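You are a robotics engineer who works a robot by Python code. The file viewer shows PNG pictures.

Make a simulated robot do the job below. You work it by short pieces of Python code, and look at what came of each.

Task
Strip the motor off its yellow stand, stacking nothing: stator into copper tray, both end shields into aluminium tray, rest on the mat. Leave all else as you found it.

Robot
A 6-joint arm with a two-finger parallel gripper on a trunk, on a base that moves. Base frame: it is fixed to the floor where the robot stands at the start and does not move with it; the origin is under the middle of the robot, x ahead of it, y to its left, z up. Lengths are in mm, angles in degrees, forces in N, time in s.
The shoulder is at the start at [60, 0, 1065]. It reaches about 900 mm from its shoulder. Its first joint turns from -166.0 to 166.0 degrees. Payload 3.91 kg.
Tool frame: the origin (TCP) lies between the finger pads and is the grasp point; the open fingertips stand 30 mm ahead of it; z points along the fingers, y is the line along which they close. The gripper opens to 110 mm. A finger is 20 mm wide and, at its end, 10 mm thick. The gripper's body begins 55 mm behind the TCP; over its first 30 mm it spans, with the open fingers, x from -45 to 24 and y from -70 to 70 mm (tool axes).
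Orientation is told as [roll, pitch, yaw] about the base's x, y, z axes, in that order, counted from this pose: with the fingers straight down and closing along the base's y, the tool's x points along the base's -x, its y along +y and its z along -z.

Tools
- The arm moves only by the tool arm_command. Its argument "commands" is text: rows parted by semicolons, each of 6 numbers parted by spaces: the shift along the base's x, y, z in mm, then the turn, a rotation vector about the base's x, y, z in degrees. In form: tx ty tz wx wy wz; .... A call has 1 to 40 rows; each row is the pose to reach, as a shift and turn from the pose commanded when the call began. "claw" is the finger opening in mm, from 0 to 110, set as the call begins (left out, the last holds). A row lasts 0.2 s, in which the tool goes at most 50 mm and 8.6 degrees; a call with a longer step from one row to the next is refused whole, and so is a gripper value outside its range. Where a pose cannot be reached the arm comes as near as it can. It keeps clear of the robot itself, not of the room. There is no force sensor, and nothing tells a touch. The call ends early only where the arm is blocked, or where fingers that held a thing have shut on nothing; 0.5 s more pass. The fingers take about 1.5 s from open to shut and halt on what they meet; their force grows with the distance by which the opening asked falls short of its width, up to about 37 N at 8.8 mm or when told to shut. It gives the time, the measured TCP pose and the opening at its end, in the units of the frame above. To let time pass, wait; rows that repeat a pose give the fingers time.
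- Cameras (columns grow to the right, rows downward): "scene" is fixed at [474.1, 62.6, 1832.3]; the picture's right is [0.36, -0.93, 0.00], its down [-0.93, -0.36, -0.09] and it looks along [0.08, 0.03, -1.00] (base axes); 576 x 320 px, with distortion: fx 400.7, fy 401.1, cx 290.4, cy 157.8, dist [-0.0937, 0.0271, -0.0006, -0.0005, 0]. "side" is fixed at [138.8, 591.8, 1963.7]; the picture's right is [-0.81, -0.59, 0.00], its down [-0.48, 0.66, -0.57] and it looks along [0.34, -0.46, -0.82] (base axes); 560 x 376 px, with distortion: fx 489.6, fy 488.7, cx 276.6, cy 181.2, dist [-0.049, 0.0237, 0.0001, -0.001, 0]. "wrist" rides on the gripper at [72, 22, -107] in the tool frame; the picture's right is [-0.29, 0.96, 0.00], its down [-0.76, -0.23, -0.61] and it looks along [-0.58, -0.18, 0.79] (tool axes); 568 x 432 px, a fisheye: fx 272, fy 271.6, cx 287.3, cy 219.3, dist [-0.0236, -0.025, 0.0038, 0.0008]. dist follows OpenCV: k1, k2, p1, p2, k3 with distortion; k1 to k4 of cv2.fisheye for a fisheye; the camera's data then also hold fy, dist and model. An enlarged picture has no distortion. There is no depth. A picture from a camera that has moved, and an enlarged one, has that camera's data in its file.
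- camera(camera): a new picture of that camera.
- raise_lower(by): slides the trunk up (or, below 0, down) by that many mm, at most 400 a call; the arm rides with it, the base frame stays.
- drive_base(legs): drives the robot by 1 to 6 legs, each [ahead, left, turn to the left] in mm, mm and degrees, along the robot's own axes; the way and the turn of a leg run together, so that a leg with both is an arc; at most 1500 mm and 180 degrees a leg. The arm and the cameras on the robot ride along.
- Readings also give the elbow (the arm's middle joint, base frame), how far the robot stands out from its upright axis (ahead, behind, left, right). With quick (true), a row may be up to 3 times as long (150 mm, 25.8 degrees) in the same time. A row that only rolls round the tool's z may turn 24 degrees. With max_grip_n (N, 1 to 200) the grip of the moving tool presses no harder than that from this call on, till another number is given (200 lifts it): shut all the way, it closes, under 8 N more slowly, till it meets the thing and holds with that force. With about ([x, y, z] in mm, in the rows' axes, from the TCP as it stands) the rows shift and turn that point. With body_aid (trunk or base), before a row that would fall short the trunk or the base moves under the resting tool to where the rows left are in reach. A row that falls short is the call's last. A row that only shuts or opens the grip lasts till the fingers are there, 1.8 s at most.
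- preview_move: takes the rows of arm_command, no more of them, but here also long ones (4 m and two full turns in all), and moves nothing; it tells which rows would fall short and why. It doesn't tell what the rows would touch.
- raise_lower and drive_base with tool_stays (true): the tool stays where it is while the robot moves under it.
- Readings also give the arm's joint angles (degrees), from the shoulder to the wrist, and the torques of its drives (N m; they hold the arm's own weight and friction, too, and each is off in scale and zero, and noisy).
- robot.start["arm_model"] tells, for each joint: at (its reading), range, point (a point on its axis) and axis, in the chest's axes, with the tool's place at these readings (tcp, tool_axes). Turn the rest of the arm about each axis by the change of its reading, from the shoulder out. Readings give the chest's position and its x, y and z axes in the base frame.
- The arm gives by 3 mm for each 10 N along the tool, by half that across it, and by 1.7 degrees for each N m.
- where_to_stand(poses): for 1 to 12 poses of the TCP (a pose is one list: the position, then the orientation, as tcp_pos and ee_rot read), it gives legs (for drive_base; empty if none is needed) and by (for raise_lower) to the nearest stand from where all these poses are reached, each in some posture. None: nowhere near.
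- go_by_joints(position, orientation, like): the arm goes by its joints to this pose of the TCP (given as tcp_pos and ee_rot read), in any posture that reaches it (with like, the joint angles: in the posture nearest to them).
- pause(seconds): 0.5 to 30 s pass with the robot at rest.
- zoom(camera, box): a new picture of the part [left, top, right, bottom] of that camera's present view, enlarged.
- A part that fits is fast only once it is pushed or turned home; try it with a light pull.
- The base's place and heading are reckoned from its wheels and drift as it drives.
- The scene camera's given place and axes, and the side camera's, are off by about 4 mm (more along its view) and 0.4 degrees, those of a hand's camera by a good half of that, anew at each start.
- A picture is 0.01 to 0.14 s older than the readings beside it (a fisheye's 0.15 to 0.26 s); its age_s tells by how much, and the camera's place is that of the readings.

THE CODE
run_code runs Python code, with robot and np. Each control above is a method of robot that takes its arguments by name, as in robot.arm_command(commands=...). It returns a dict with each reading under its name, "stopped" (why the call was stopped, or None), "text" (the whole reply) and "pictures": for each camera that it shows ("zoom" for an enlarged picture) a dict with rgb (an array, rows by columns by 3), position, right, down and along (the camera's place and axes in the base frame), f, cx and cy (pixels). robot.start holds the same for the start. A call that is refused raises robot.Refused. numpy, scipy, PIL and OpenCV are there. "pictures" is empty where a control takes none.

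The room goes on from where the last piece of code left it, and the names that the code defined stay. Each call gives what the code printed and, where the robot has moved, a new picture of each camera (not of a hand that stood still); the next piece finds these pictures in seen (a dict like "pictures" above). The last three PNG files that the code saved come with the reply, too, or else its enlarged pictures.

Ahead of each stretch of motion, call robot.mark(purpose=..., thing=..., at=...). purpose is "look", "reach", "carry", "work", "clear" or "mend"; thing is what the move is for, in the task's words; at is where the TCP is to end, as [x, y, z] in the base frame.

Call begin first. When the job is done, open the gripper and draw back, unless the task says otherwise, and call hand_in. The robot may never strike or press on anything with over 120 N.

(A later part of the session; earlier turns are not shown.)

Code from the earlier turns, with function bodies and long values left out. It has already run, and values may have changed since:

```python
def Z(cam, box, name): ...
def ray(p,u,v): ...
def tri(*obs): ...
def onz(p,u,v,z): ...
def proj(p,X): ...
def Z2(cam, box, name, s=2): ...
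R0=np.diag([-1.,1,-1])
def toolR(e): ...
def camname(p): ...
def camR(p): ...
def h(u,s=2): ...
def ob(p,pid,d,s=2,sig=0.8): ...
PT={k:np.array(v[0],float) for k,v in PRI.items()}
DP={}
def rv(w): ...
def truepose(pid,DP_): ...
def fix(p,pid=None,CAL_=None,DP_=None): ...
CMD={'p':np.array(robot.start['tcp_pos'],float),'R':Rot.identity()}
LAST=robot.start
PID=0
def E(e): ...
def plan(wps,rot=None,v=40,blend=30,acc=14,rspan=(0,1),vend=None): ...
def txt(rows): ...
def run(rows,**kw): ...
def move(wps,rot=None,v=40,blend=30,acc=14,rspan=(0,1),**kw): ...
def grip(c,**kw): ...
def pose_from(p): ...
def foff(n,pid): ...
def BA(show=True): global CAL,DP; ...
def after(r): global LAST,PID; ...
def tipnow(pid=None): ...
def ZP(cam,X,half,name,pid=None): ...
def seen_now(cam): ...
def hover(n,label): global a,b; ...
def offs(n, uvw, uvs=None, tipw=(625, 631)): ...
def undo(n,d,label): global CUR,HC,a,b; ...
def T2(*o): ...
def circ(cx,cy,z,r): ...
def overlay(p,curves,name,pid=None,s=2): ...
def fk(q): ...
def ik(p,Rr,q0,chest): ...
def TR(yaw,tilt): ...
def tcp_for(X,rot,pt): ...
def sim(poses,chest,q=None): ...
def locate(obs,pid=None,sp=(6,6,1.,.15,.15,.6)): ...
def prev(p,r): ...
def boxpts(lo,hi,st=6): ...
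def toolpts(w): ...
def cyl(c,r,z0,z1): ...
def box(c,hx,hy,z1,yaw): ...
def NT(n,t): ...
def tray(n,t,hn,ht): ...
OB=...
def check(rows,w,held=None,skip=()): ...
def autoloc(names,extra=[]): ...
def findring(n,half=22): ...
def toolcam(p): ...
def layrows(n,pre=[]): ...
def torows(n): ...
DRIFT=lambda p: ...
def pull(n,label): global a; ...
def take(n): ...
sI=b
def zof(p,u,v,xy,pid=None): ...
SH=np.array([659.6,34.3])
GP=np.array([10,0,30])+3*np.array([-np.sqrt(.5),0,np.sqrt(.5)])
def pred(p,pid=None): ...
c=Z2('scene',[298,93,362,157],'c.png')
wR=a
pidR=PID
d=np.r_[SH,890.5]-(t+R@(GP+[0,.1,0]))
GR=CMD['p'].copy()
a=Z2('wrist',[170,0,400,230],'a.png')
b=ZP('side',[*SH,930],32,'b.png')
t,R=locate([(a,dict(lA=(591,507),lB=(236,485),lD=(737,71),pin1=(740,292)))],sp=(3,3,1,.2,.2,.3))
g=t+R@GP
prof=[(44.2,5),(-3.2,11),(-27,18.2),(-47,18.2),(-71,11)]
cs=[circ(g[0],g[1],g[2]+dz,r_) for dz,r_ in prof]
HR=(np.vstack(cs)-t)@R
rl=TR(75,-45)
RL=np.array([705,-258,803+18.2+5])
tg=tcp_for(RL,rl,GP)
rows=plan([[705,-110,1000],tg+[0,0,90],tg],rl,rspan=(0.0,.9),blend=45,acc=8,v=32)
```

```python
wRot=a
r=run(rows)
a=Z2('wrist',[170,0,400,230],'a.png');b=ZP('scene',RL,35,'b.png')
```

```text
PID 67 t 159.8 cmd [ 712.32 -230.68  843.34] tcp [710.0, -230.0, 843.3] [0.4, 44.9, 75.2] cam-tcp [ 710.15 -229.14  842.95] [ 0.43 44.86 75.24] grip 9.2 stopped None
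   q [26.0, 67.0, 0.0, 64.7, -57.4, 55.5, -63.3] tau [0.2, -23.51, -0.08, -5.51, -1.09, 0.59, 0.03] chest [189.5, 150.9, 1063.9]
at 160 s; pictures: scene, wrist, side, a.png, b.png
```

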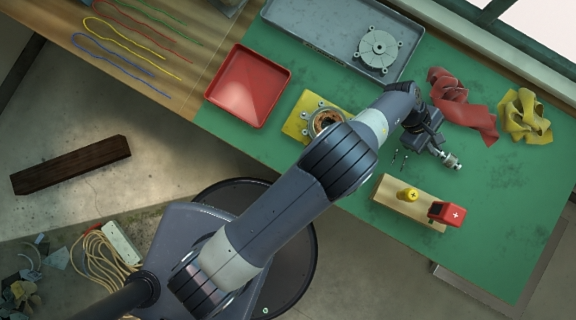

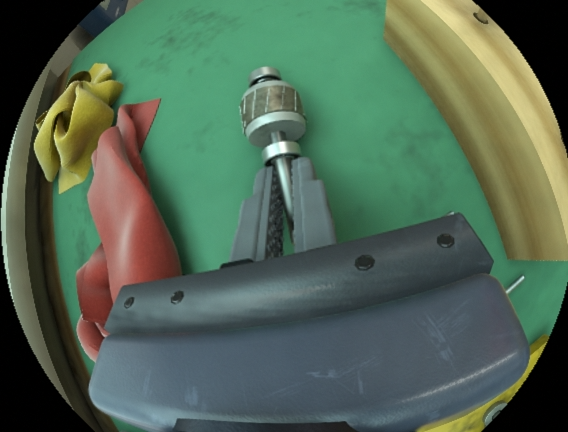

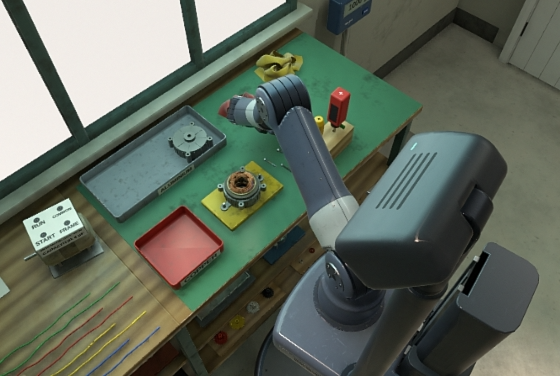

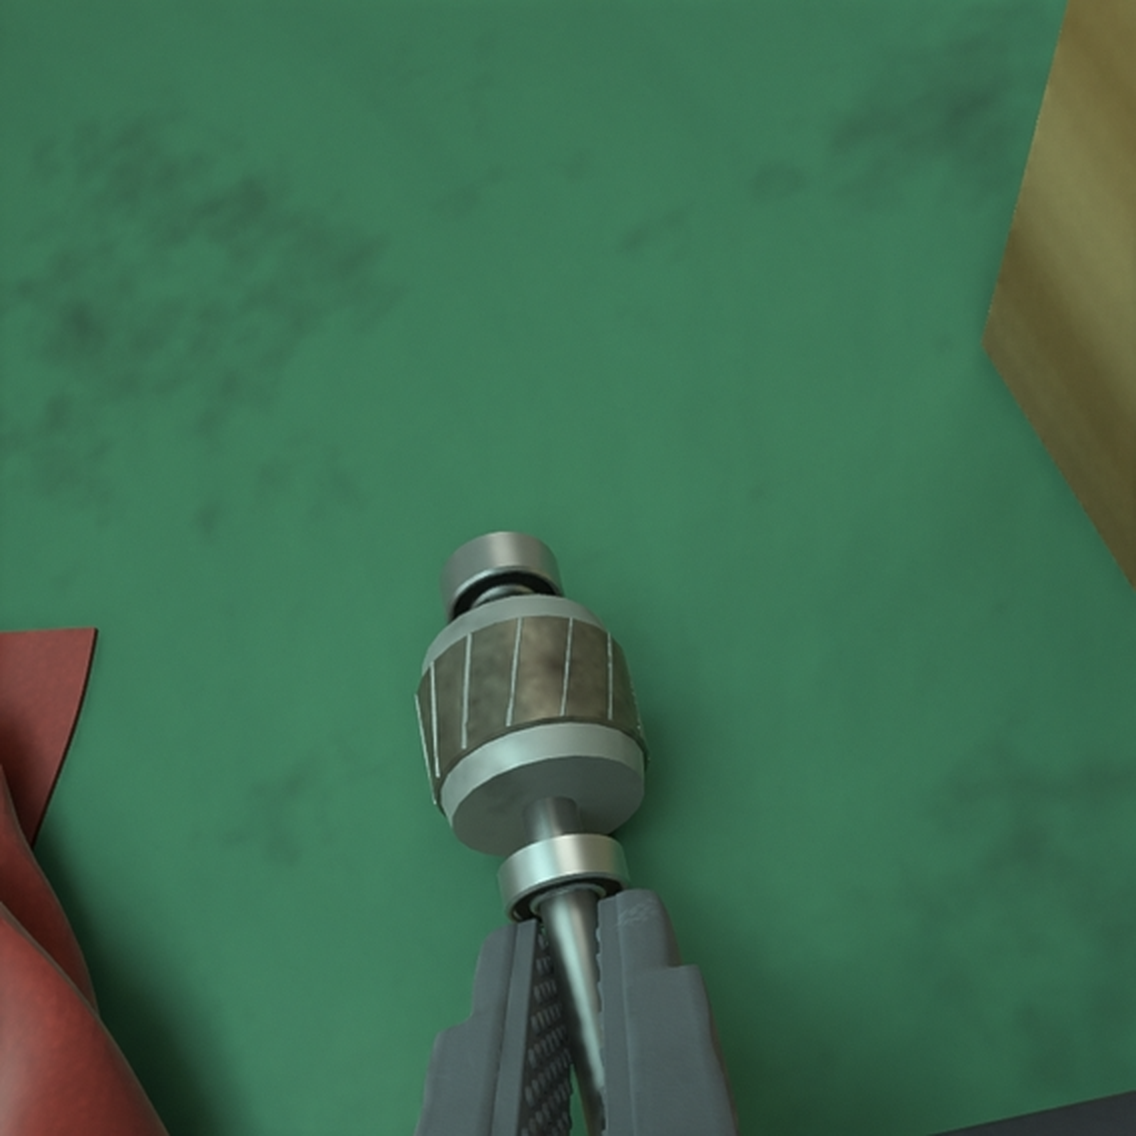

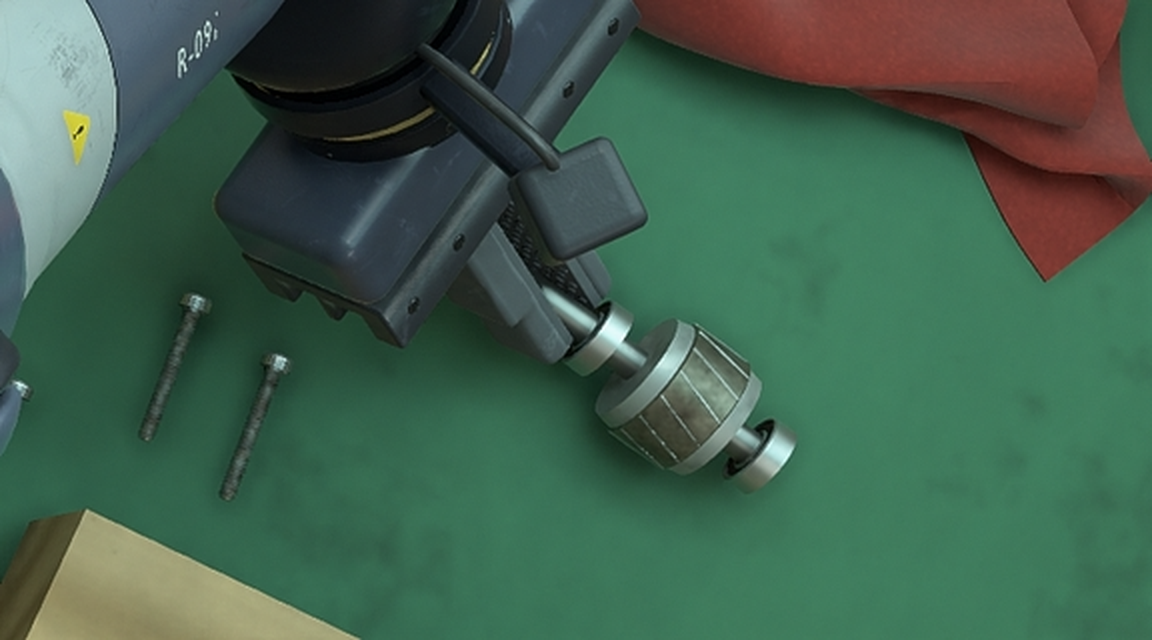

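```python
r=move(CMD['p']-[0,0,4.3],v=2.5,acc=3)
robot.mark(purpose='clear',thing='rotor',at=(CMD['p']+[0,0,50]).tolist())
r=grip(24)
a=Z2('wrist',[200,40,370,230],'a.png',1);robot.pause(seconds=1.5);b=Z2('wrist',[200,40,370,230],'b.png',1)
```

```text
PID 68 t 160.6 cmd [ 712.32 -230.68  839.04] tcp [709.0, -229.1, 840.4] [0.3, 45.0, 75.1] cam-tcp [ 709.76 -229.39  837.69] [ 0.18 45.06 74.98] grip 9.2 stopped None
   q [25.9, 67.4, 0.0, 64.6, -57.7, 55.5, -62.8] tau [-0.4, -22.47, -0.06, -5.67, -0.81, 0.52, 0.01] chest [189.5, 150.9, 1064.0]
PID 69 t 161.2 cmd [ 712.32 -230.68  839.04] tcp [708.6, -229.2, 840.2] [0.4, 45.2, 75.6] cam-tcp [ 709.39 -229.53  837.5 ] [ 0.24 45.09 75.5 ] grip 24.0 stopped None
   q [26.0, 67.3, 0.0, 64.9, -58.1, 55.0, -62.8] tau [0.08, -21.41, -0.05, -4.79, -0.74, 0.38, 0.03] chest [189.4, 151.1, 1064.0]
at 163 s; pictures: scene, wrist, side, a.png, b.png
```

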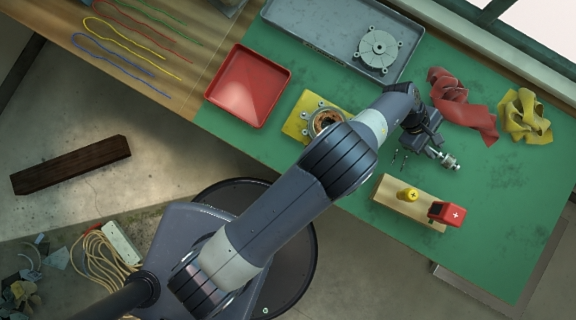

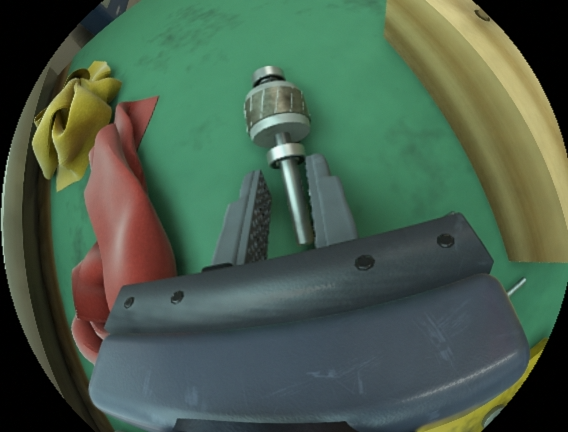

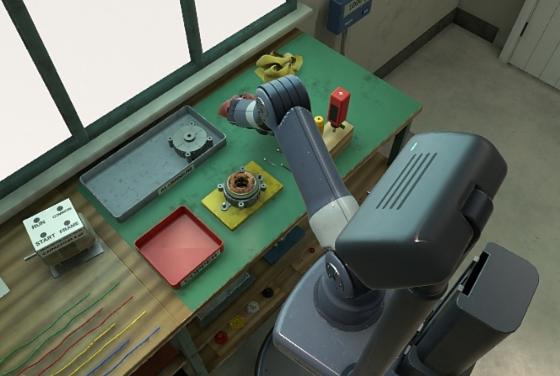

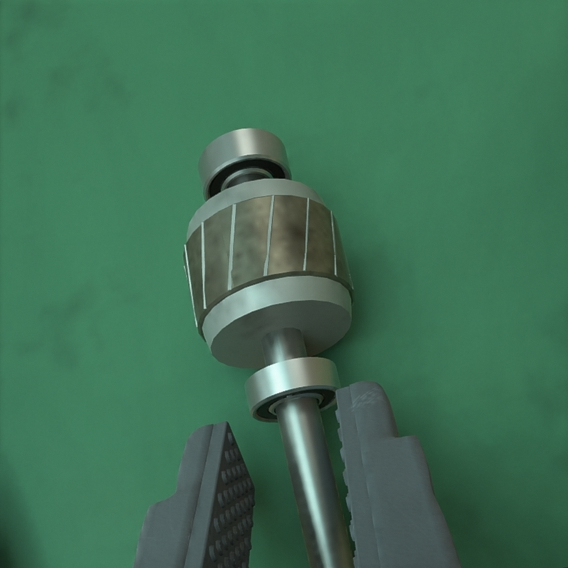

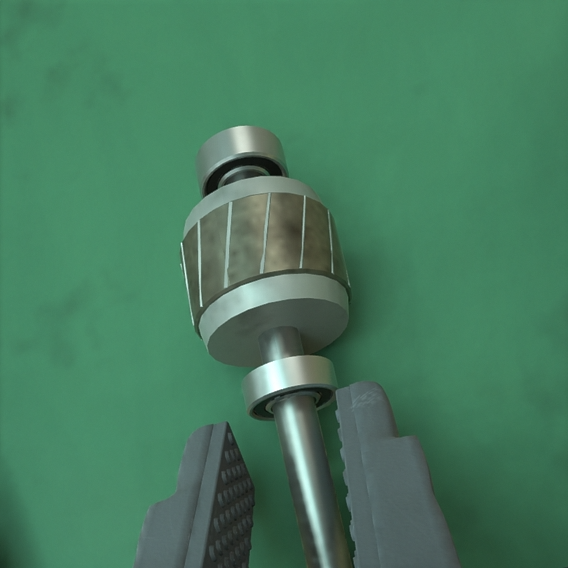

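```python
r=move(CMD['p']+[0,0,38],acc=12)
OB['rotor']=box((700,-270),58,20,841,75)
rot=TR(-8.6,0);hv=np.r_[SH,903]
robot.mark(purpose='reach',thing='stator',at=[*SH.tolist(),888.7])
rows=plan([CMD['p']+[0,15,65],hv+[0,0,60],hv],rot,rspan=(0.0,.85),blend=40,acc=10);check(rows,110);print(robot.preview_move(commands=txt(rows))['text'])
```

```text
PID 70 t 164.0 cmd [ 712.32 -230.68  877.04] tcp [709.4, -228.6, 875.7] [0.5, 45.1, 75.7] cam-tcp [ 709.27 -230.75  876.24] [ 0.54 45.12 75.75] grip 24.0 stopped None
   q [26.0, 63.0, 0.0, 65.9, -56.2, 56.8, -66.3] tau [0.45, -21.19, -0.13, -5.65, -0.69, 0.47, 0.0] chest [189.4, 151.1, 1063.9]
17 rows; near: {('fingers', 'rag'): (19.1, 0), ('fingers', 'stator'): (10.4, 17), ('fingers', 'wind'): (16.9, 16), ('fingers', 'lower'): (16.3, 17)}
every row is in reach
at 164 s; pictures: scene, wrist, side
```

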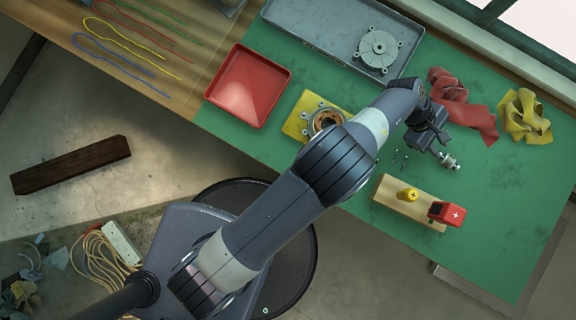

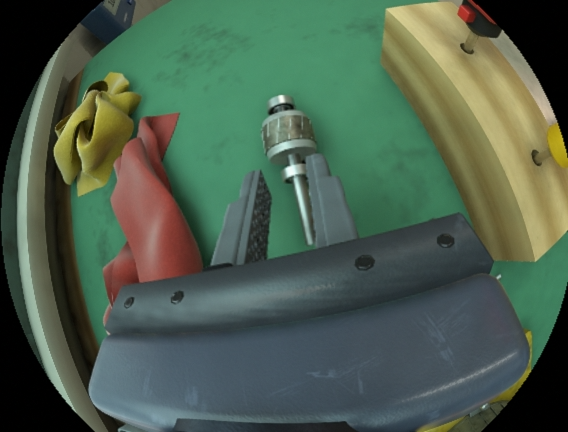

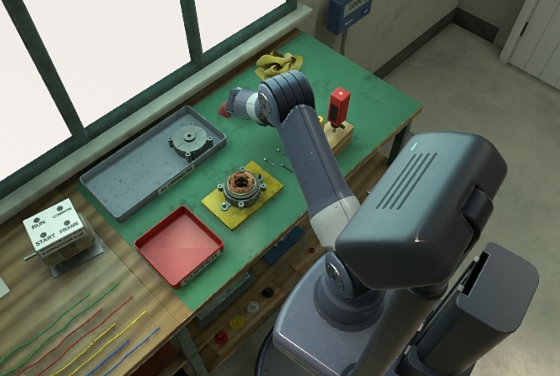

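```python
r=run(rows,claw=110);after(robot.pause(seconds=.5));DP[PID]=DRIFT(0)
for k in('shaft','brg'): PT['_'+k]=PT.pop(k)
a=Z2('wrist',[175,45,405,275],'a.png');pred(a);b=Z2('side',[207,150,277,220],'b.png');pred(b)
```

```text
PID 71 t 167.7 cmd [659.6  34.3 903. ] tcp [657.0, 35.5, 902.2] [0.1, 0.0, -8.3] cam-tcp [656.68  35.47 903.18] [ 0.01  0.   -8.29] grip 110.1 stopped None
   q [16.1, 39.1, 0.0, 95.6, 0.1, 45.4, -7.6] tau [0.1, -15.77, -0.14, -4.78, -0.01, 0.03, 0.0] chest [189.2, 150.6, 1064.9]
PID 72 t 168.2 cmd [659.6  34.3 903. ] tcp [657.0, 35.5, 902.6] [0.0, 0.0, -8.3] cam-tcp [656.66  35.47 903.53] [ 0.01 -0.04 -8.27] grip 110.1 stopped None
   q [16.1, 39.0, 0.0, 95.6, 0.1, 45.4, -7.6] tau [0.36, -15.72, -0.03, -4.62, -0.06, 0.1, 0.0] chest [189.2, 150.6, 1064.9]
{'T_fr1': (185, 770), 'T_fr2': (244, 866), 'T_fl1': (935, 557), 'T_fl2': (945, 685), 'pin1': (952, 524), 'pin2': (202, 736), 'lA': (849, 823), 'lB': (406, 928), 'lC': (189, 498), 'lD': (767, 308)}
{'T_fr1': (736, 240), 'T_fr2': (685, 198), 'T_fl1': (415, 500), 'T_fl2': (363, 454), 'T_s1': (295, 322), 'T_s2': (326, 349), 'pin1': (366, 574), 'pin2': (749, 267), 'lA': (324, 384), 'lB': (565, 196), 'lC': (790, 381), 'lD': (550, 579)}
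at 168 s; pictures: scene, wrist, side, a.png, b.png
```

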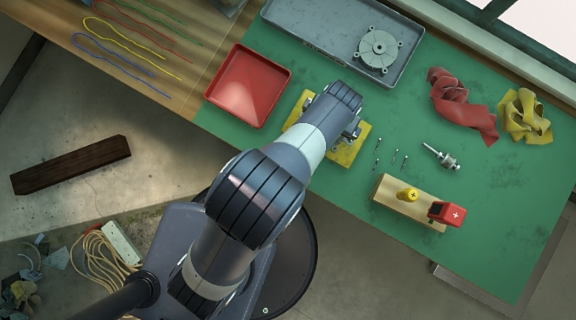

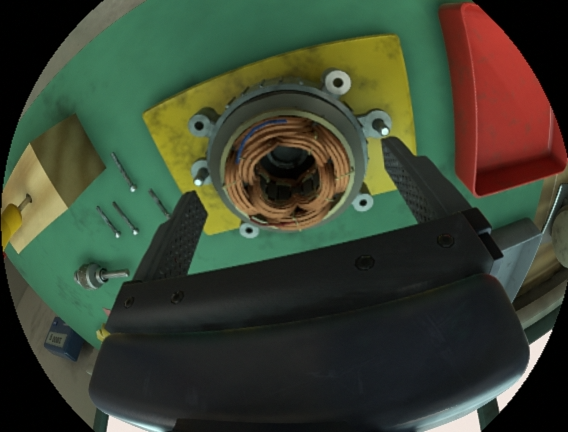

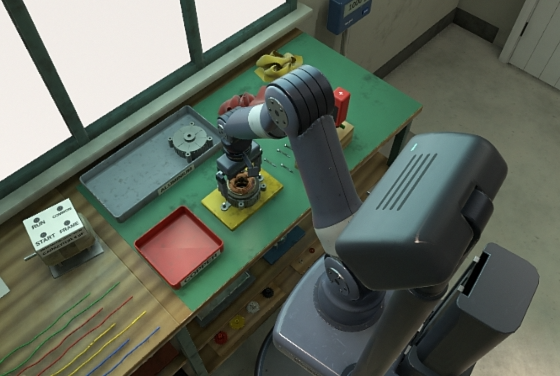

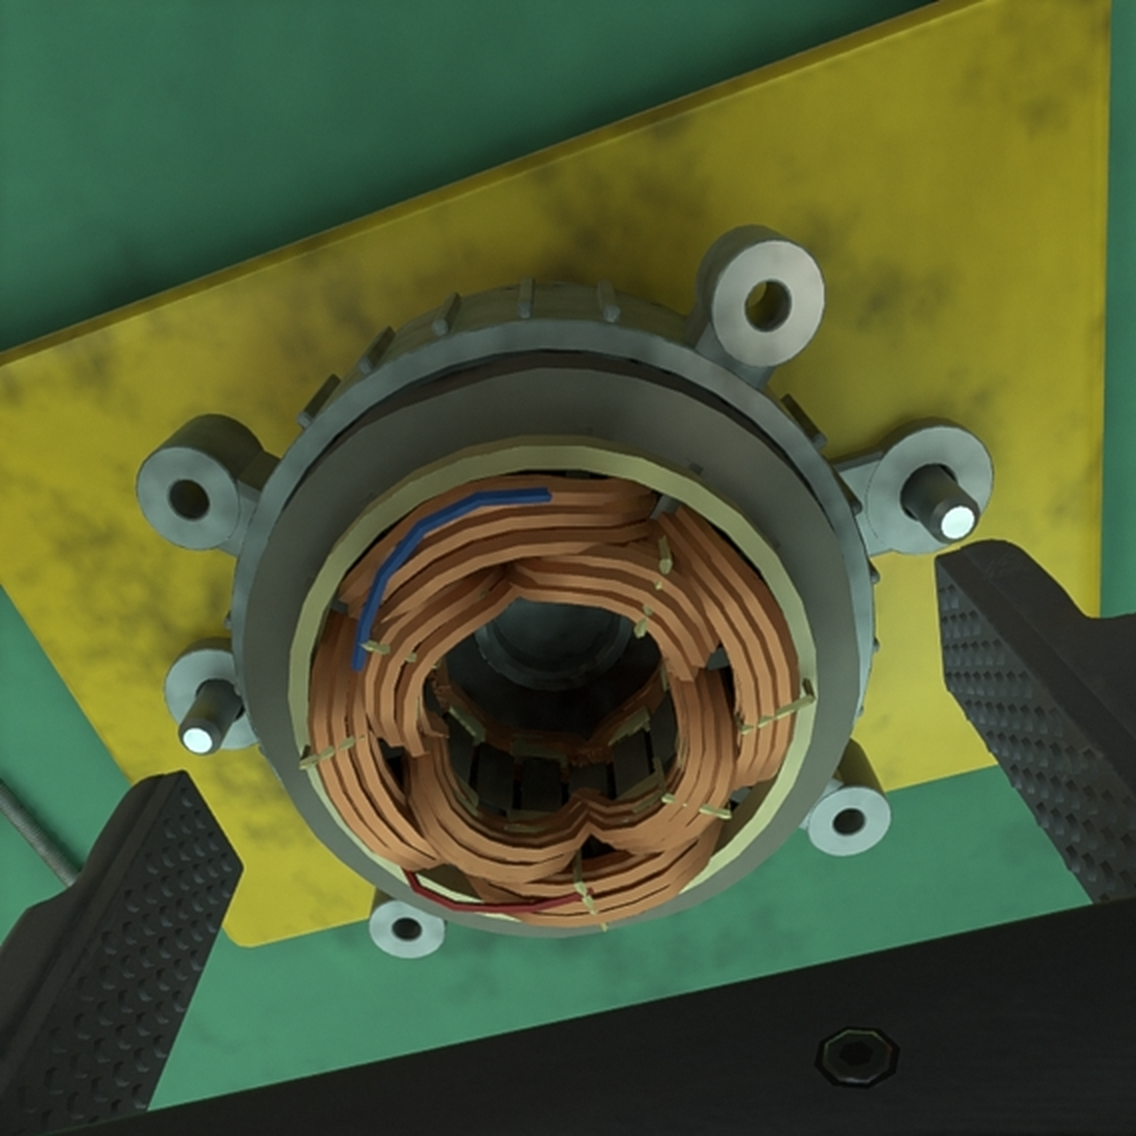

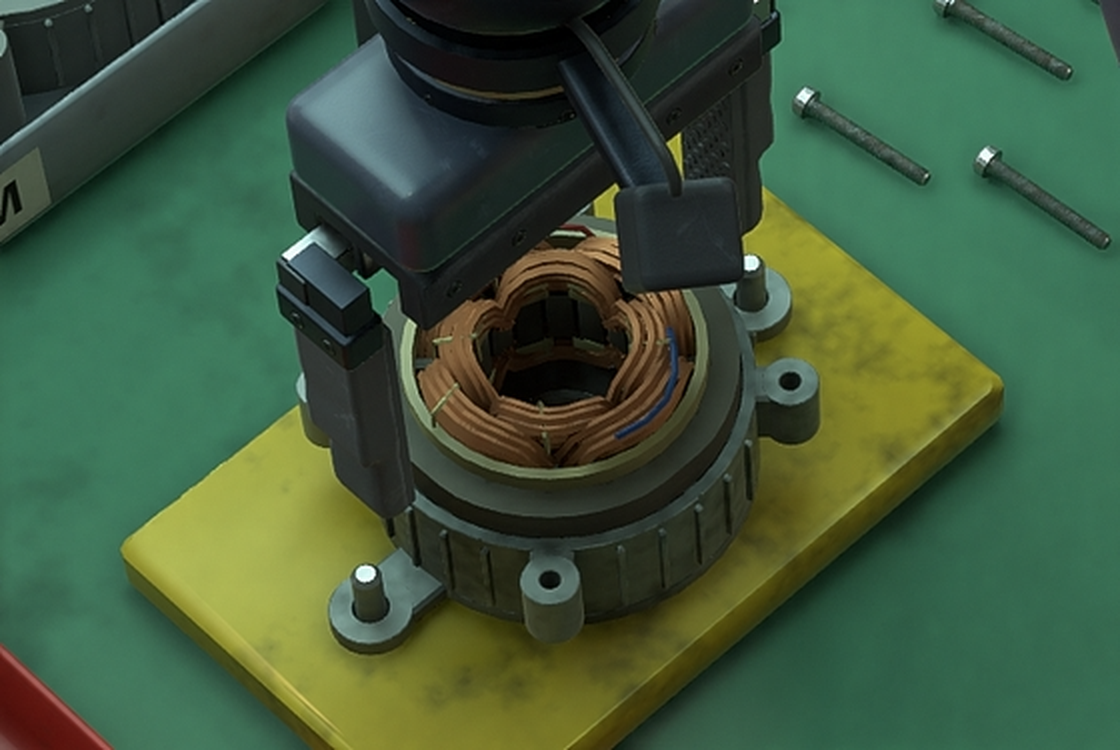

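```python
t,R=locate([(a,dict(lA=(849,820),lB=(407,928),lC=(188,499),lD=(768,305),pin1=(958,522))),(b,dict(T_s1=(298,318),T_s2=(328,346)))],sp=(3,3,1,.2,.2,.3))
d=np.r_[659.7,34.4,889.0]-t;print(d)
r=move([CMD['p']+[d[0],d[1],-5],CMD['p']+d],v=8,acc=6,blend=2)
r=grip(0);GS=CMD['p'].copy()
CU=np.r_[NT(641.5,362),862]
robot.mark(purpose='carry',thing='stator to the copper tray',at=CU.tolist())
if 88<LAST['grip_width']<96: r=move(CMD['p']+[0,0,15],v=5,acc=4)
a=Z2('wrist',[175,45,405,275],'a.png',1);b=Z2('side',[207,150,277,220],'b.png')
```

```text
d [ 3.23 -1.28  0.21  0.23 -0.13 -0.2 ] rms 1.0391302099240762 true [659.88  34.19 903.75] [ 0.26 -0.13 -8.47] true-cmd [ 0.29 -0.1   0.74] [ 0.23 -0.17  0.13]
[ -0.18   0.21 -14.75]
PID 73 t 169.1 cmd [659.42  34.51 888.25] tcp [656.4, 35.7, 888.5] [0.0, 0.0, -8.3] cam-tcp [655.69  35.84 886.83] [ 0.05  0.05 -8.3 ] grip 110.1 stopped None
   q [16.0, 40.9, 0.0, 95.9, 0.1, 43.2, -7.5] tau [0.07, -15.84, -0.01, -4.63, -0.05, 0.07, 0.04] chest [189.3, 150.6, 1064.8]
PID 74 t 170.2 cmd [659.42  34.51 888.25] tcp [655.9, 36.5, 887.6] [0.0, 0.0, -8.2] cam-tcp [656.83  34.21 886.83] [ 0.14  0.09 -8.13] grip 91.8 stopped None
   q [16.1, 40.9, 0.0, 95.9, 0.1, 43.2, -7.7] tau [0.61, -16.78, -0.09, -4.98, 0.28, 0.07, -0.12] chest [189.4, 150.6, 1064.8]
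PID 75 t 171.4 cmd [659.42  34.51 903.25] tcp [656.8, 35.9, 902.3] [0.0, 0.0, -8.2] cam-tcp [655.21  35.32 903.41] [ 0.    0.23 -8.2 ] grip 91.8 stopped None
   q [16.1, 38.9, 0.0, 95.7, 0.1, 45.5, -7.6] tau [0.03, -18.57, -0.09, -6.66, -0.01, 0.14, 0.05] chest [189.5, 150.5, 1064.8]
at 171 s; pictures: scene, wrist, side, a.png, b.png
```

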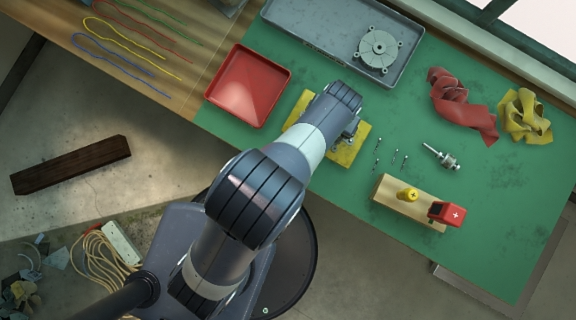

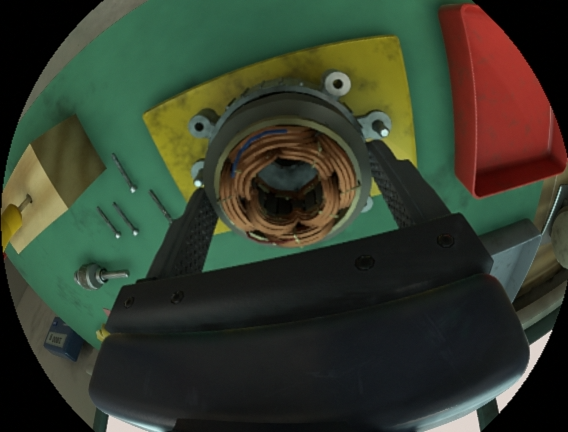

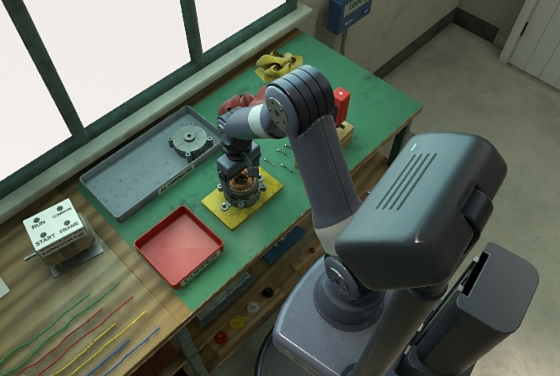

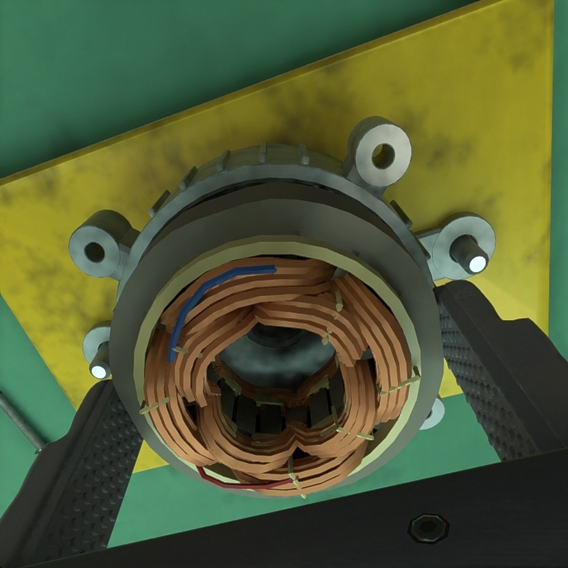

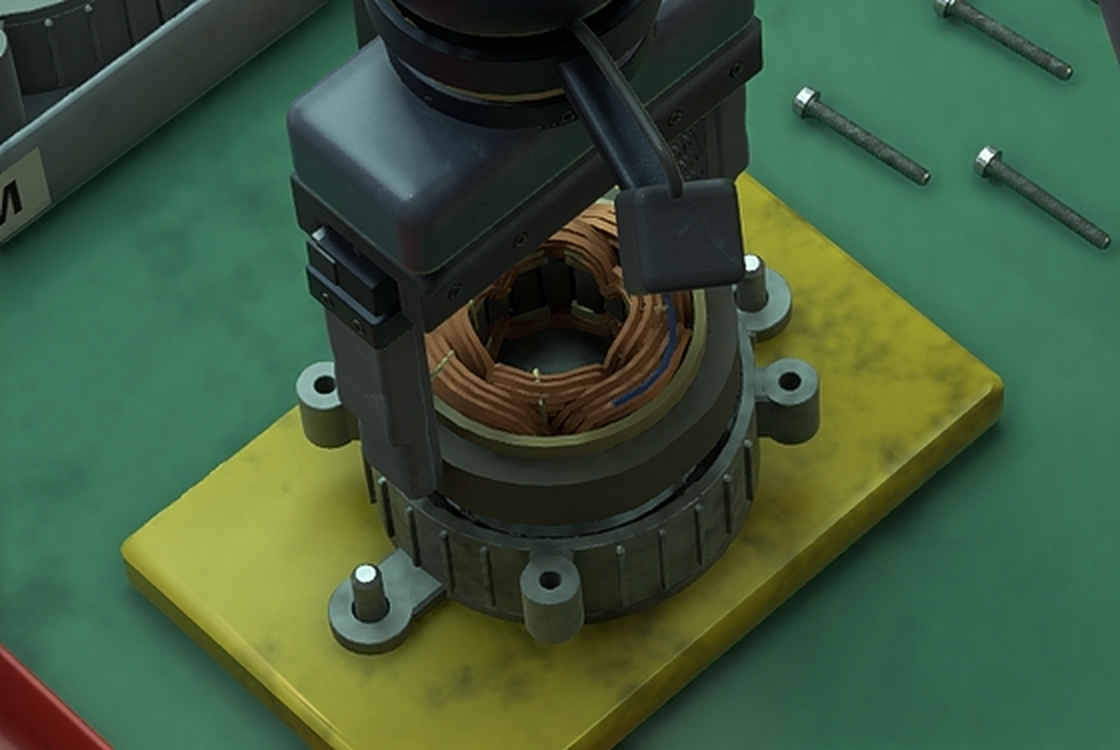

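```python
print(T2((sI,0,626,447),(wR,pidR,676,487)),T2((sI,0,688,323),(wR,pidR,403,557)))
for k in('stator','wind'): OB.pop(k)
R=CMD['R'].as_matrix()@R0
HS=(np.vstack([circ(*SH,830,38),circ(*SH,847,46.5)])-GS)@R
rows=plan([[GS[0],GS[1],955],[CU[0],CU[1],945],[CU[0],CU[1],870]],blend=26,v=28,acc=7);check(rows,92,HS)
r=run(rows)
a=Z2('wrist',[145,15,435,305],'a.png',1);b=ZP('side',CU-[0,0,30],40,'b.png');c=Z2('scene',[298,93,362,157],'c.png')
```

```text
(array([628.  ,  48.69, 876.92]), array([0.03, 0.03])) (array([637.85,  14.21, 875.78]), array([0.33, 0.33]))
16 rows; near: {('fingers', 'lower'): (16.3, 0), ('held', 'lower'): (0.0, 0), ('held', 'earB2'): (8.0, 0), ('held', 'earC2'): (7.5, 0), ('held', 'earA2'): (8.0, 0), ('held', 'earD2'): (7.5, 0), ('held', 'mat'): (8.7, 16), ('fingers', 'cu'): (24.8, 16)}
PID 76 t 175.7 cmd [688.19 262.61 870.  ] tcp [685.3, 262.8, 870.5] [0.0, 0.0, -8.2] cam-tcp [685.45 264.28 869.02] [-0.03  0.15 -8.17] grip 91.8 stopped None
   q [-14.1, 46.0, 0.0, 90.3, 0.1, 43.8, 22.5] tau [0.5, -20.08, -0.08, -6.39, 0.02, 0.03, -0.03] chest [189.3, 152.1, 1063.9]
at 176 s; pictures: scene, wrist, side, a.png, b.png, c.png
```

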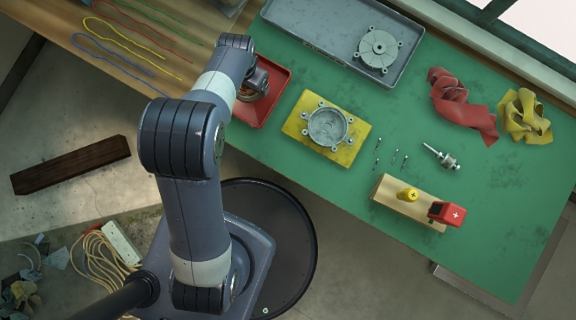

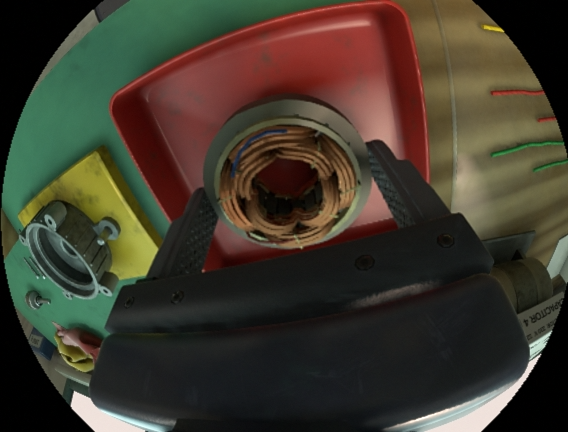

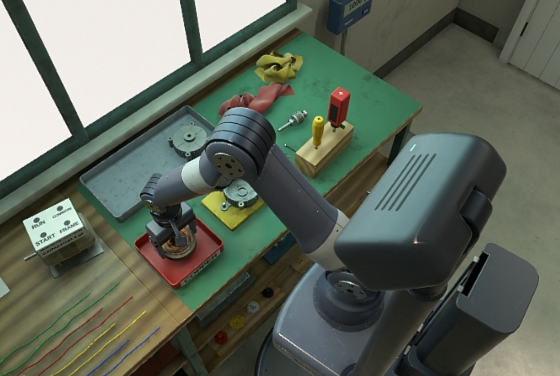

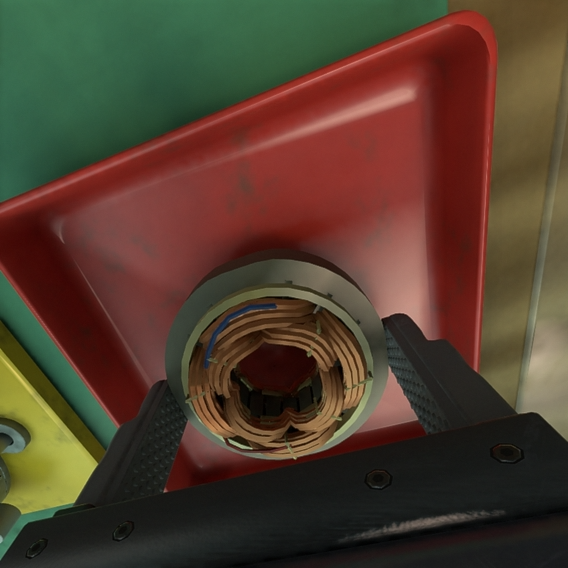

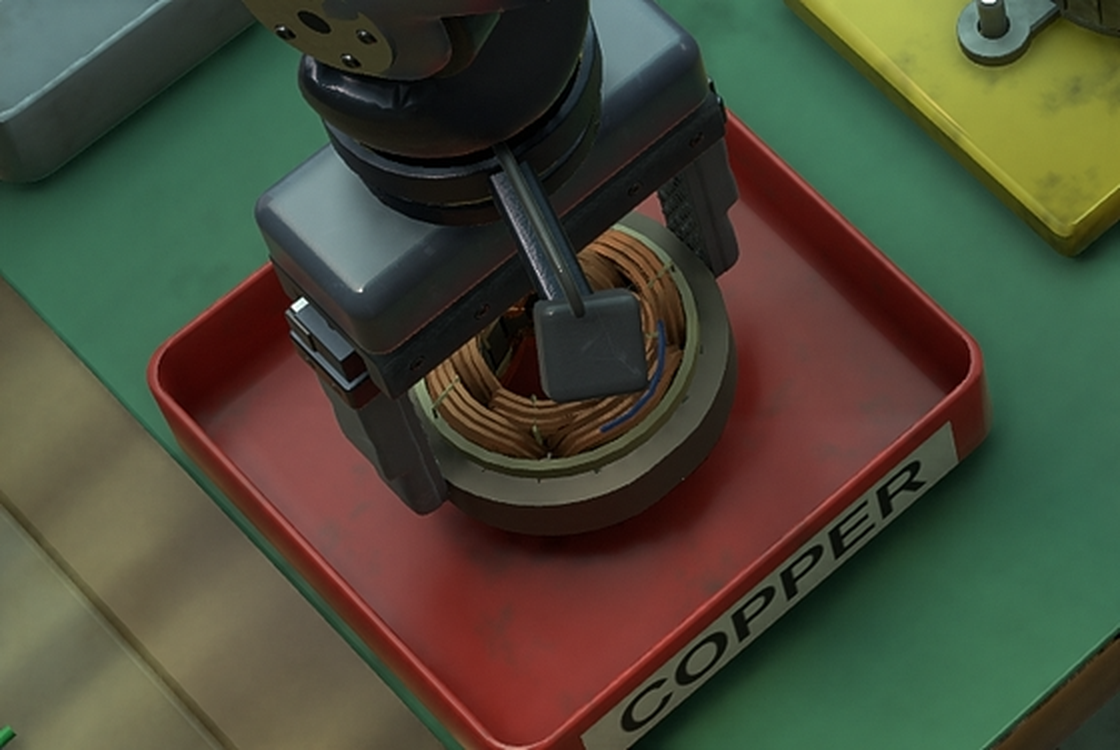

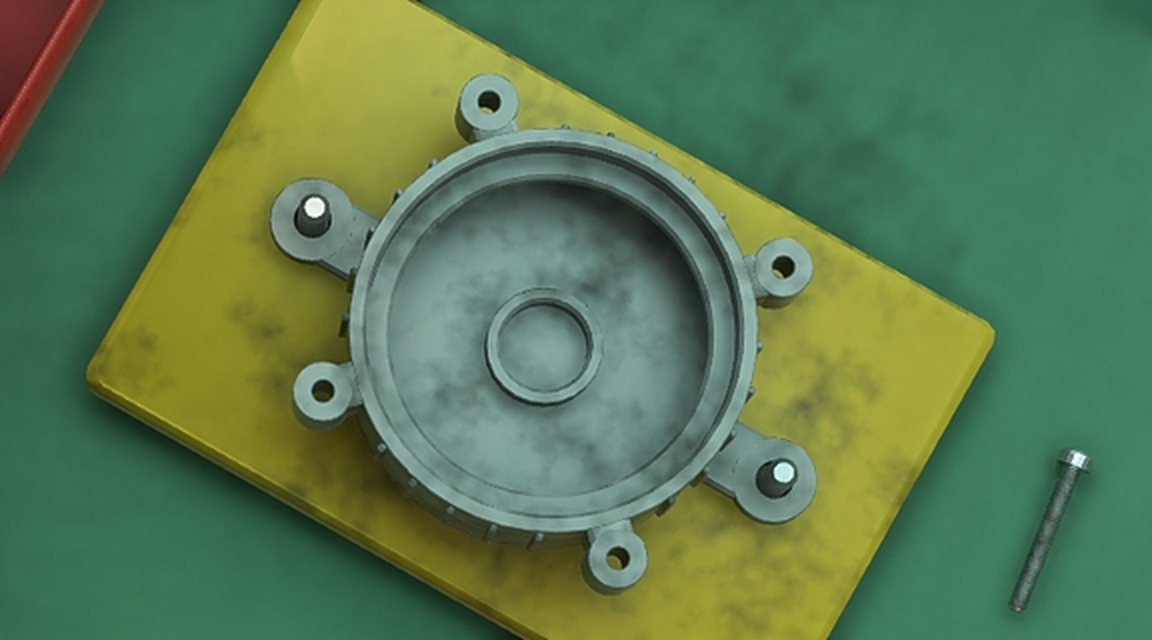

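```python
r=move([CU[0],CU[1],855],v=4,acc=4)
```

```text
PID 77 t 176.9 cmd [688.19 262.61 855.  ] tcp [686.3, 262.5, 858.6] [0.0, 0.0, -8.2] cam-tcp [685.45 262.3  857.41] [ 0.02 -0.01 -8.19] grip 91.8 stopped None
   q [-14.1, 47.5, 0.0, 90.3, 0.1, 42.3, 22.5] tau [-0.88, -16.33, -0.09, -4.55, 0.19, -0.04, 0.01] chest [188.9, 151.9, 1064.1]
at 177 s; pictures: scene, wrist, side
```

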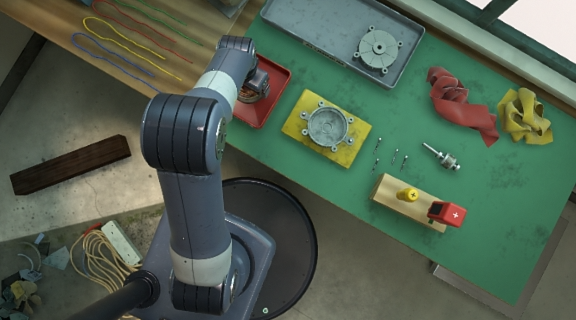

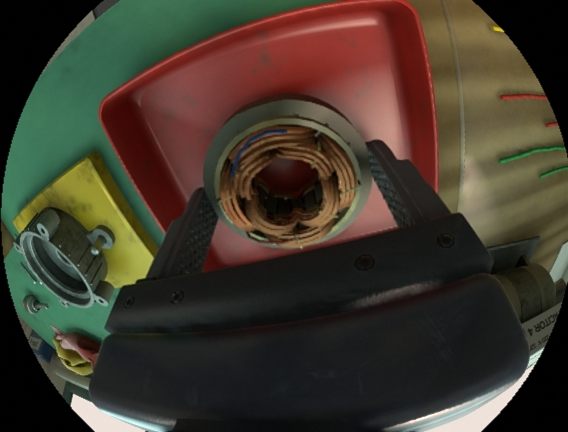

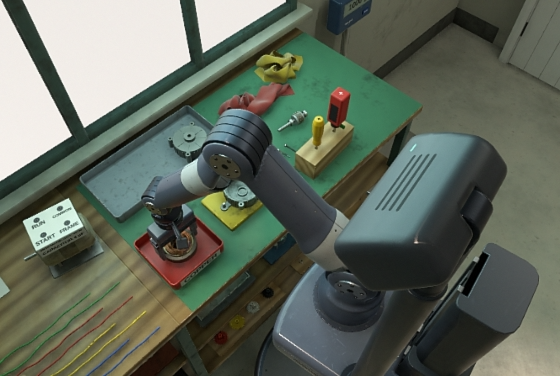

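```python
robot.mark(purpose='clear',thing='stator',at=(CMD['p']+[0,0,60]).tolist())
r=grip(110)
OB['stator']=cyl(CU,46.5,803,837);OB['wind']=cyl(CU,38,803,848)
hv=np.r_[659.5,34.4,893]
robot.mark(purpose='reach',thing='lower end shield',at=[659.6,34.4,874.5])
rows=plan([CMD['p']+[0,0,65],hv+[0,0,28],hv],blend=25,acc=10);check(rows,110)
r=run(rows);after(robot.pause(seconds=.5));DP[PID]=DRIFT(0)
a=Z2('wrist',[175,45,405,275],'a.png');pred(a);b=Z2('side',[207,150,277,220],'b.png');pred(b)
```

```text
PID 78 t 177.7 cmd [688.19 262.61 855.  ] tcp [684.0, 263.8, 855.0] [0.0, 0.1, -8.2] cam-tcp [685.01 264.09 854.95] [-0.07  0.22 -8.19] grip 110.0 stopped None
   q [-14.2, 47.8, 0.0, 90.3, 0.1, 42.0, 22.6] tau [0.28, -17.67, -0.2, -4.03, -0.05, 0.02, 0.01] chest [188.9, 152.0, 1063.9]
12 rows; near: {('fingers', 'mat'): (22.0, 0), ('fingers', 'cu'): (9.2, 0), ('fingers', 'stator'): (8.5, 13), ('fingers', 'wind'): (17.0, 14), ('fingers', 'lower'): (6.7, 12)}
PID 79 t 181.1 cmd [659.5  34.4 893. ] tcp [655.5, 34.5, 893.3] [0.0, 0.1, -8.2] cam-tcp [656.23  35.28 890.9 ] [-0.01  0.16 -8.2 ] grip 110.0 stopped None
   q [16.0, 40.5, 0.0, 95.6, 0.0, 44.1, -7.6] tau [0.05, -15.35, -0.07, -4.75, -0.03, 0.06, 0.03] chest [188.2, 151.0, 1064.7]
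PID 80 t 181.6 cmd [659.5  34.4 893. ] tcp [655.5, 34.5, 893.3] [0.0, 0.1, -8.2] cam-tcp [656.24  35.28 890.91] [-0.01  0.15 -8.19] grip 110.0 stopped None
   q [16.0, 40.5, 0.0, 95.6, 0.0, 44.1, -7.6] tau [0.4, -15.64, -0.14, -4.43, -0.04, 0.07, 0.01] chest [188.2, 151.0, 1064.8]
{'T_fr1': (185, 770), 'T_fr2': (244, 866), 'T_fl1': (935, 557), 'T_fl2': (945, 685), 'pin1': (979, 555), 'pin2': (185, 773), 'lA': (868, 868), 'lB': (400, 975), 'lC': (166, 529), 'lD': (788, 329)}
{'T_fr1': (740, 269), 'T_fr2': (688, 228), 'T_fl1': (422, 528), 'T_fl2': (370, 483), 'T_s1': (302, 352), 'T_s2': (333, 379), 'pin1': (366, 574), 'pin2': (749, 267), 'lA': (324, 384), 'lB': (565, 196), 'lC': (790, 381), 'lD': (550, 579)}
at 182 s; pictures: scene, wrist, side, a.png, b.png
```

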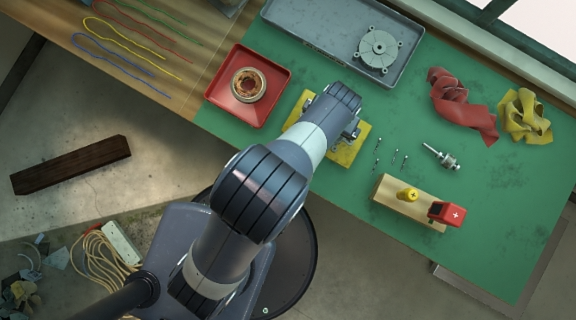

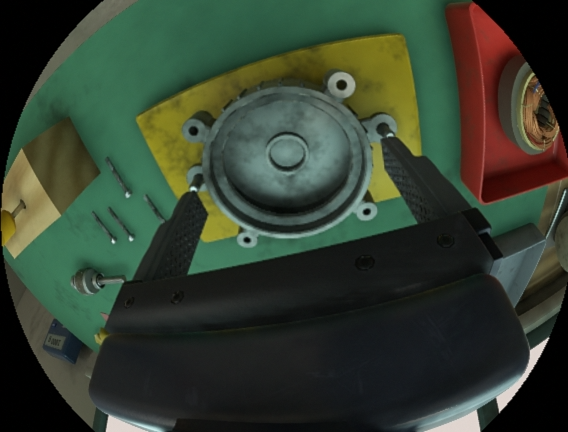

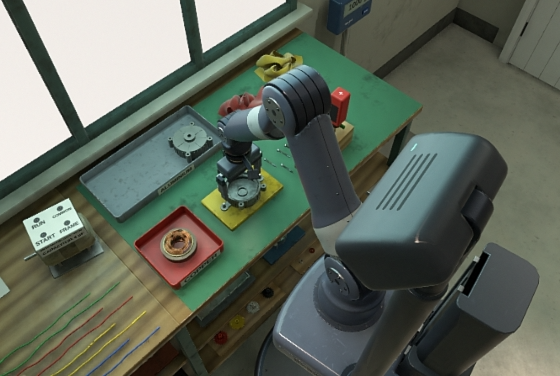

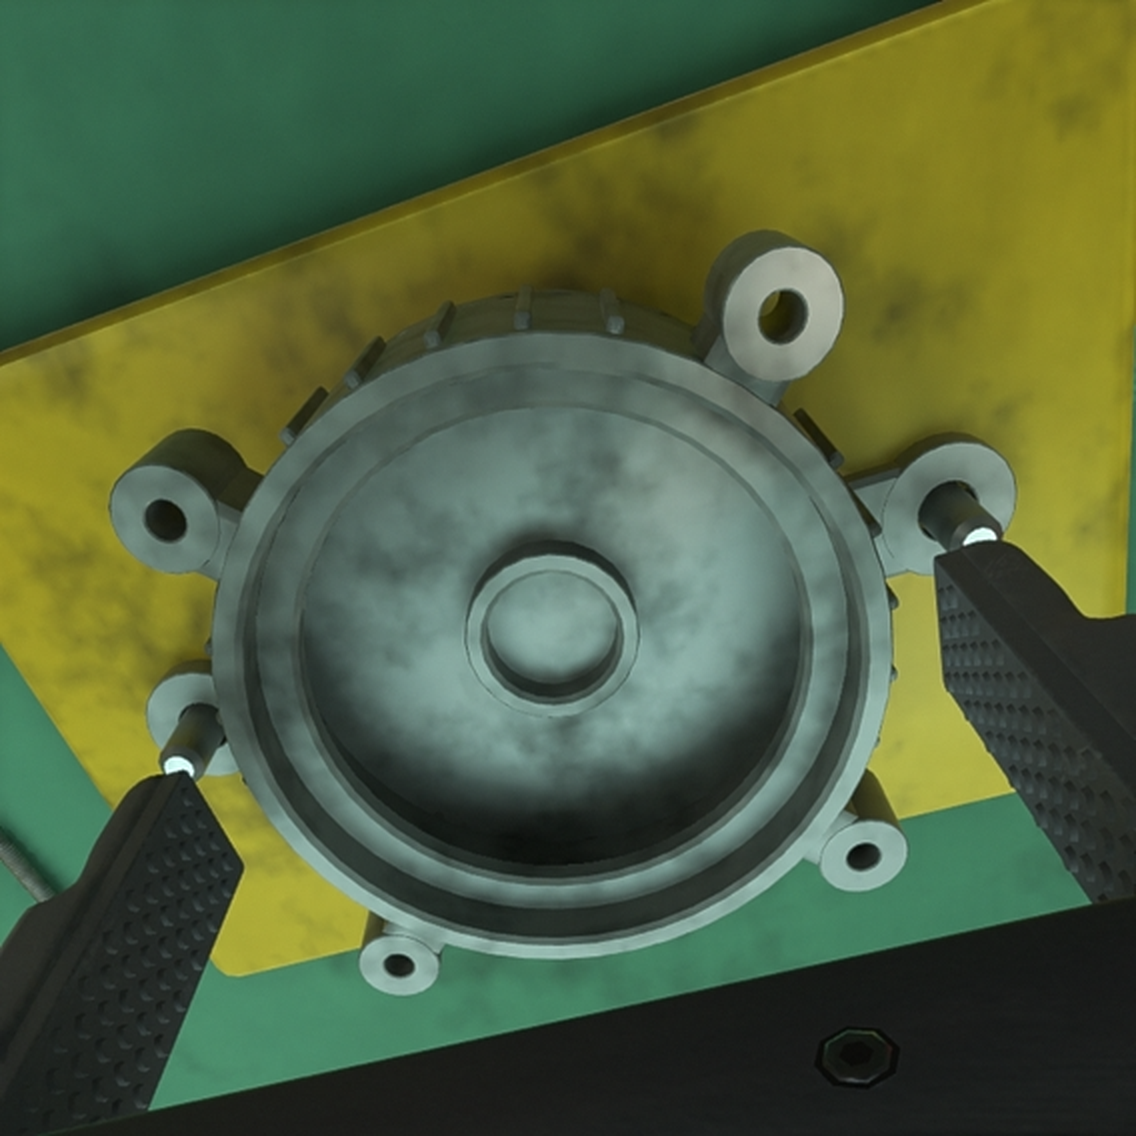

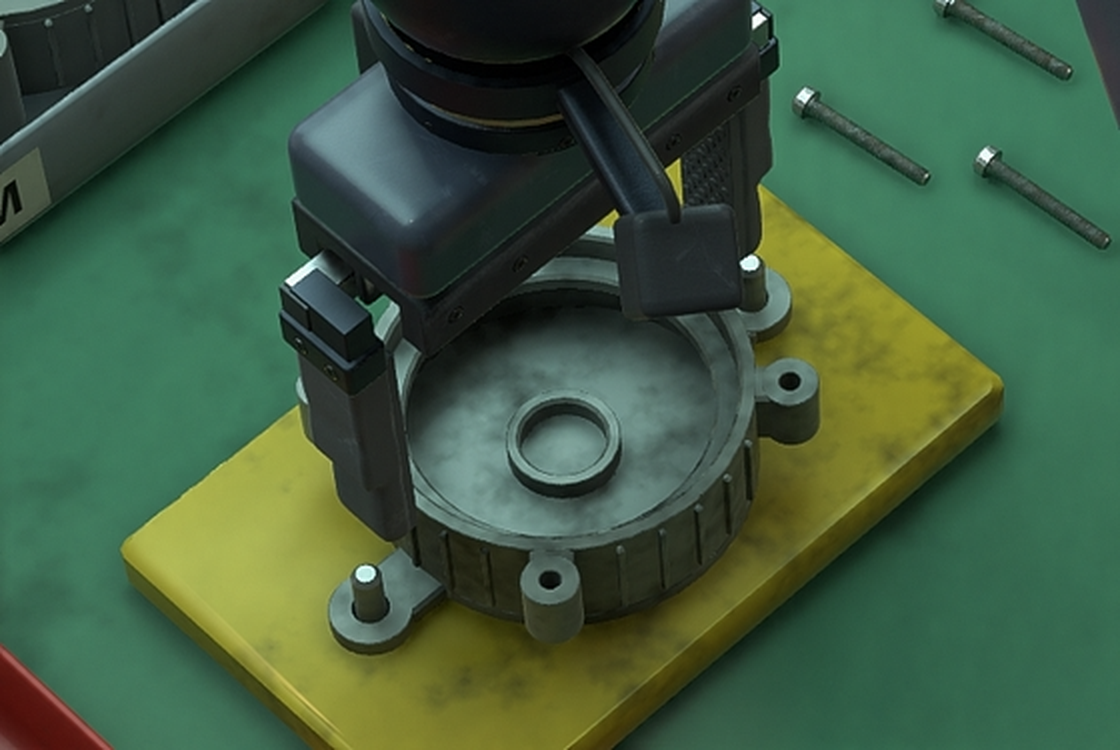

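```python
t,R=locate([(a,dict(lA=(863,856),lB=(399,965),lC=(166,520),lD=(784,316))),(b,dict(T_s1=(301,344),T_s2=(331,372)))],sp=(3,3,1.5,.2,.2,.3))
d=np.r_[659.7,34.4,874.8]-t;print(d)
r=move([CMD['p']+[d[0],d[1],-4],CMD['p']+d],v=7,acc=5,blend=2)
r=grip(0);GL=CMD['p'].copy()
LO=np.r_[NT(895,282),859]
robot.mark(purpose='carry',thing='lower end shield to the aluminium tray',at=LO.tolist())
if 96<LAST['grip_width']<106: r=move(CMD['p']+[0,0,30],v=8,acc=4)
a=Z2('wrist',[175,45,405,275],'a.png',1);b=Z2('side',[207,150,277,220],'b.png')
```

```text
d [ 4.08 -1.09  2.02  0.2  -0.15 -0.13] rms 0.5714352631246027 true [660.32  34.19 892.93] [ 0.21  0.03 -8.33] true-cmd [ 0.82 -0.2  -0.08] [0.21 0.   0.27]
[ -0.62   0.21 -18.13]
PID 81 t 182.7 cmd [658.88  34.61 874.87] tcp [655.8, 35.9, 873.8] [0.0, 0.1, -8.2] cam-tcp [657.41  35.41 873.87] [ 0.17  0.14 -8.21] grip 110.0 stopped None
   q [16.0, 42.8, 0.0, 95.9, 0.0, 41.5, -7.5] tau [0.09, -16.08, -0.06, -3.96, -0.06, -0.01, 0.02] chest [188.2, 151.0, 1064.8]
PID 82 t 183.9 cmd [658.88  34.61 874.87] tcp [655.5, 35.7, 874.3] [0.0, 0.3, -8.1] cam-tcp [657.15  35.25 874.27] [ 0.16  0.21 -8.25] grip 101.7 stopped None
   q [16.0, 42.7, 0.0, 95.8, 0.0, 41.7, -7.5] tau [0.19, -15.35, -0.08, -3.7, -0.46, 0.04, 0.07] chest [188.1, 151.0, 1064.8]
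PID 83 t 185.6 cmd [658.88  34.61 904.87] tcp [655.5, 36.1, 904.0] [0.0, 0.3, -8.1] cam-tcp [656.19  35.79 903.96] [ 0.04  0.34 -8.22] grip 101.7 stopped None
   q [16.0, 38.9, 0.0, 95.5, -0.1, 45.8, -7.4] tau [0.79, -16.19, -0.15, -5.02, -0.01, -0.01, -0.05] chest [188.3, 151.0, 1064.7]
at 186 s; pictures: scene, wrist, side, a.png, b.png
```

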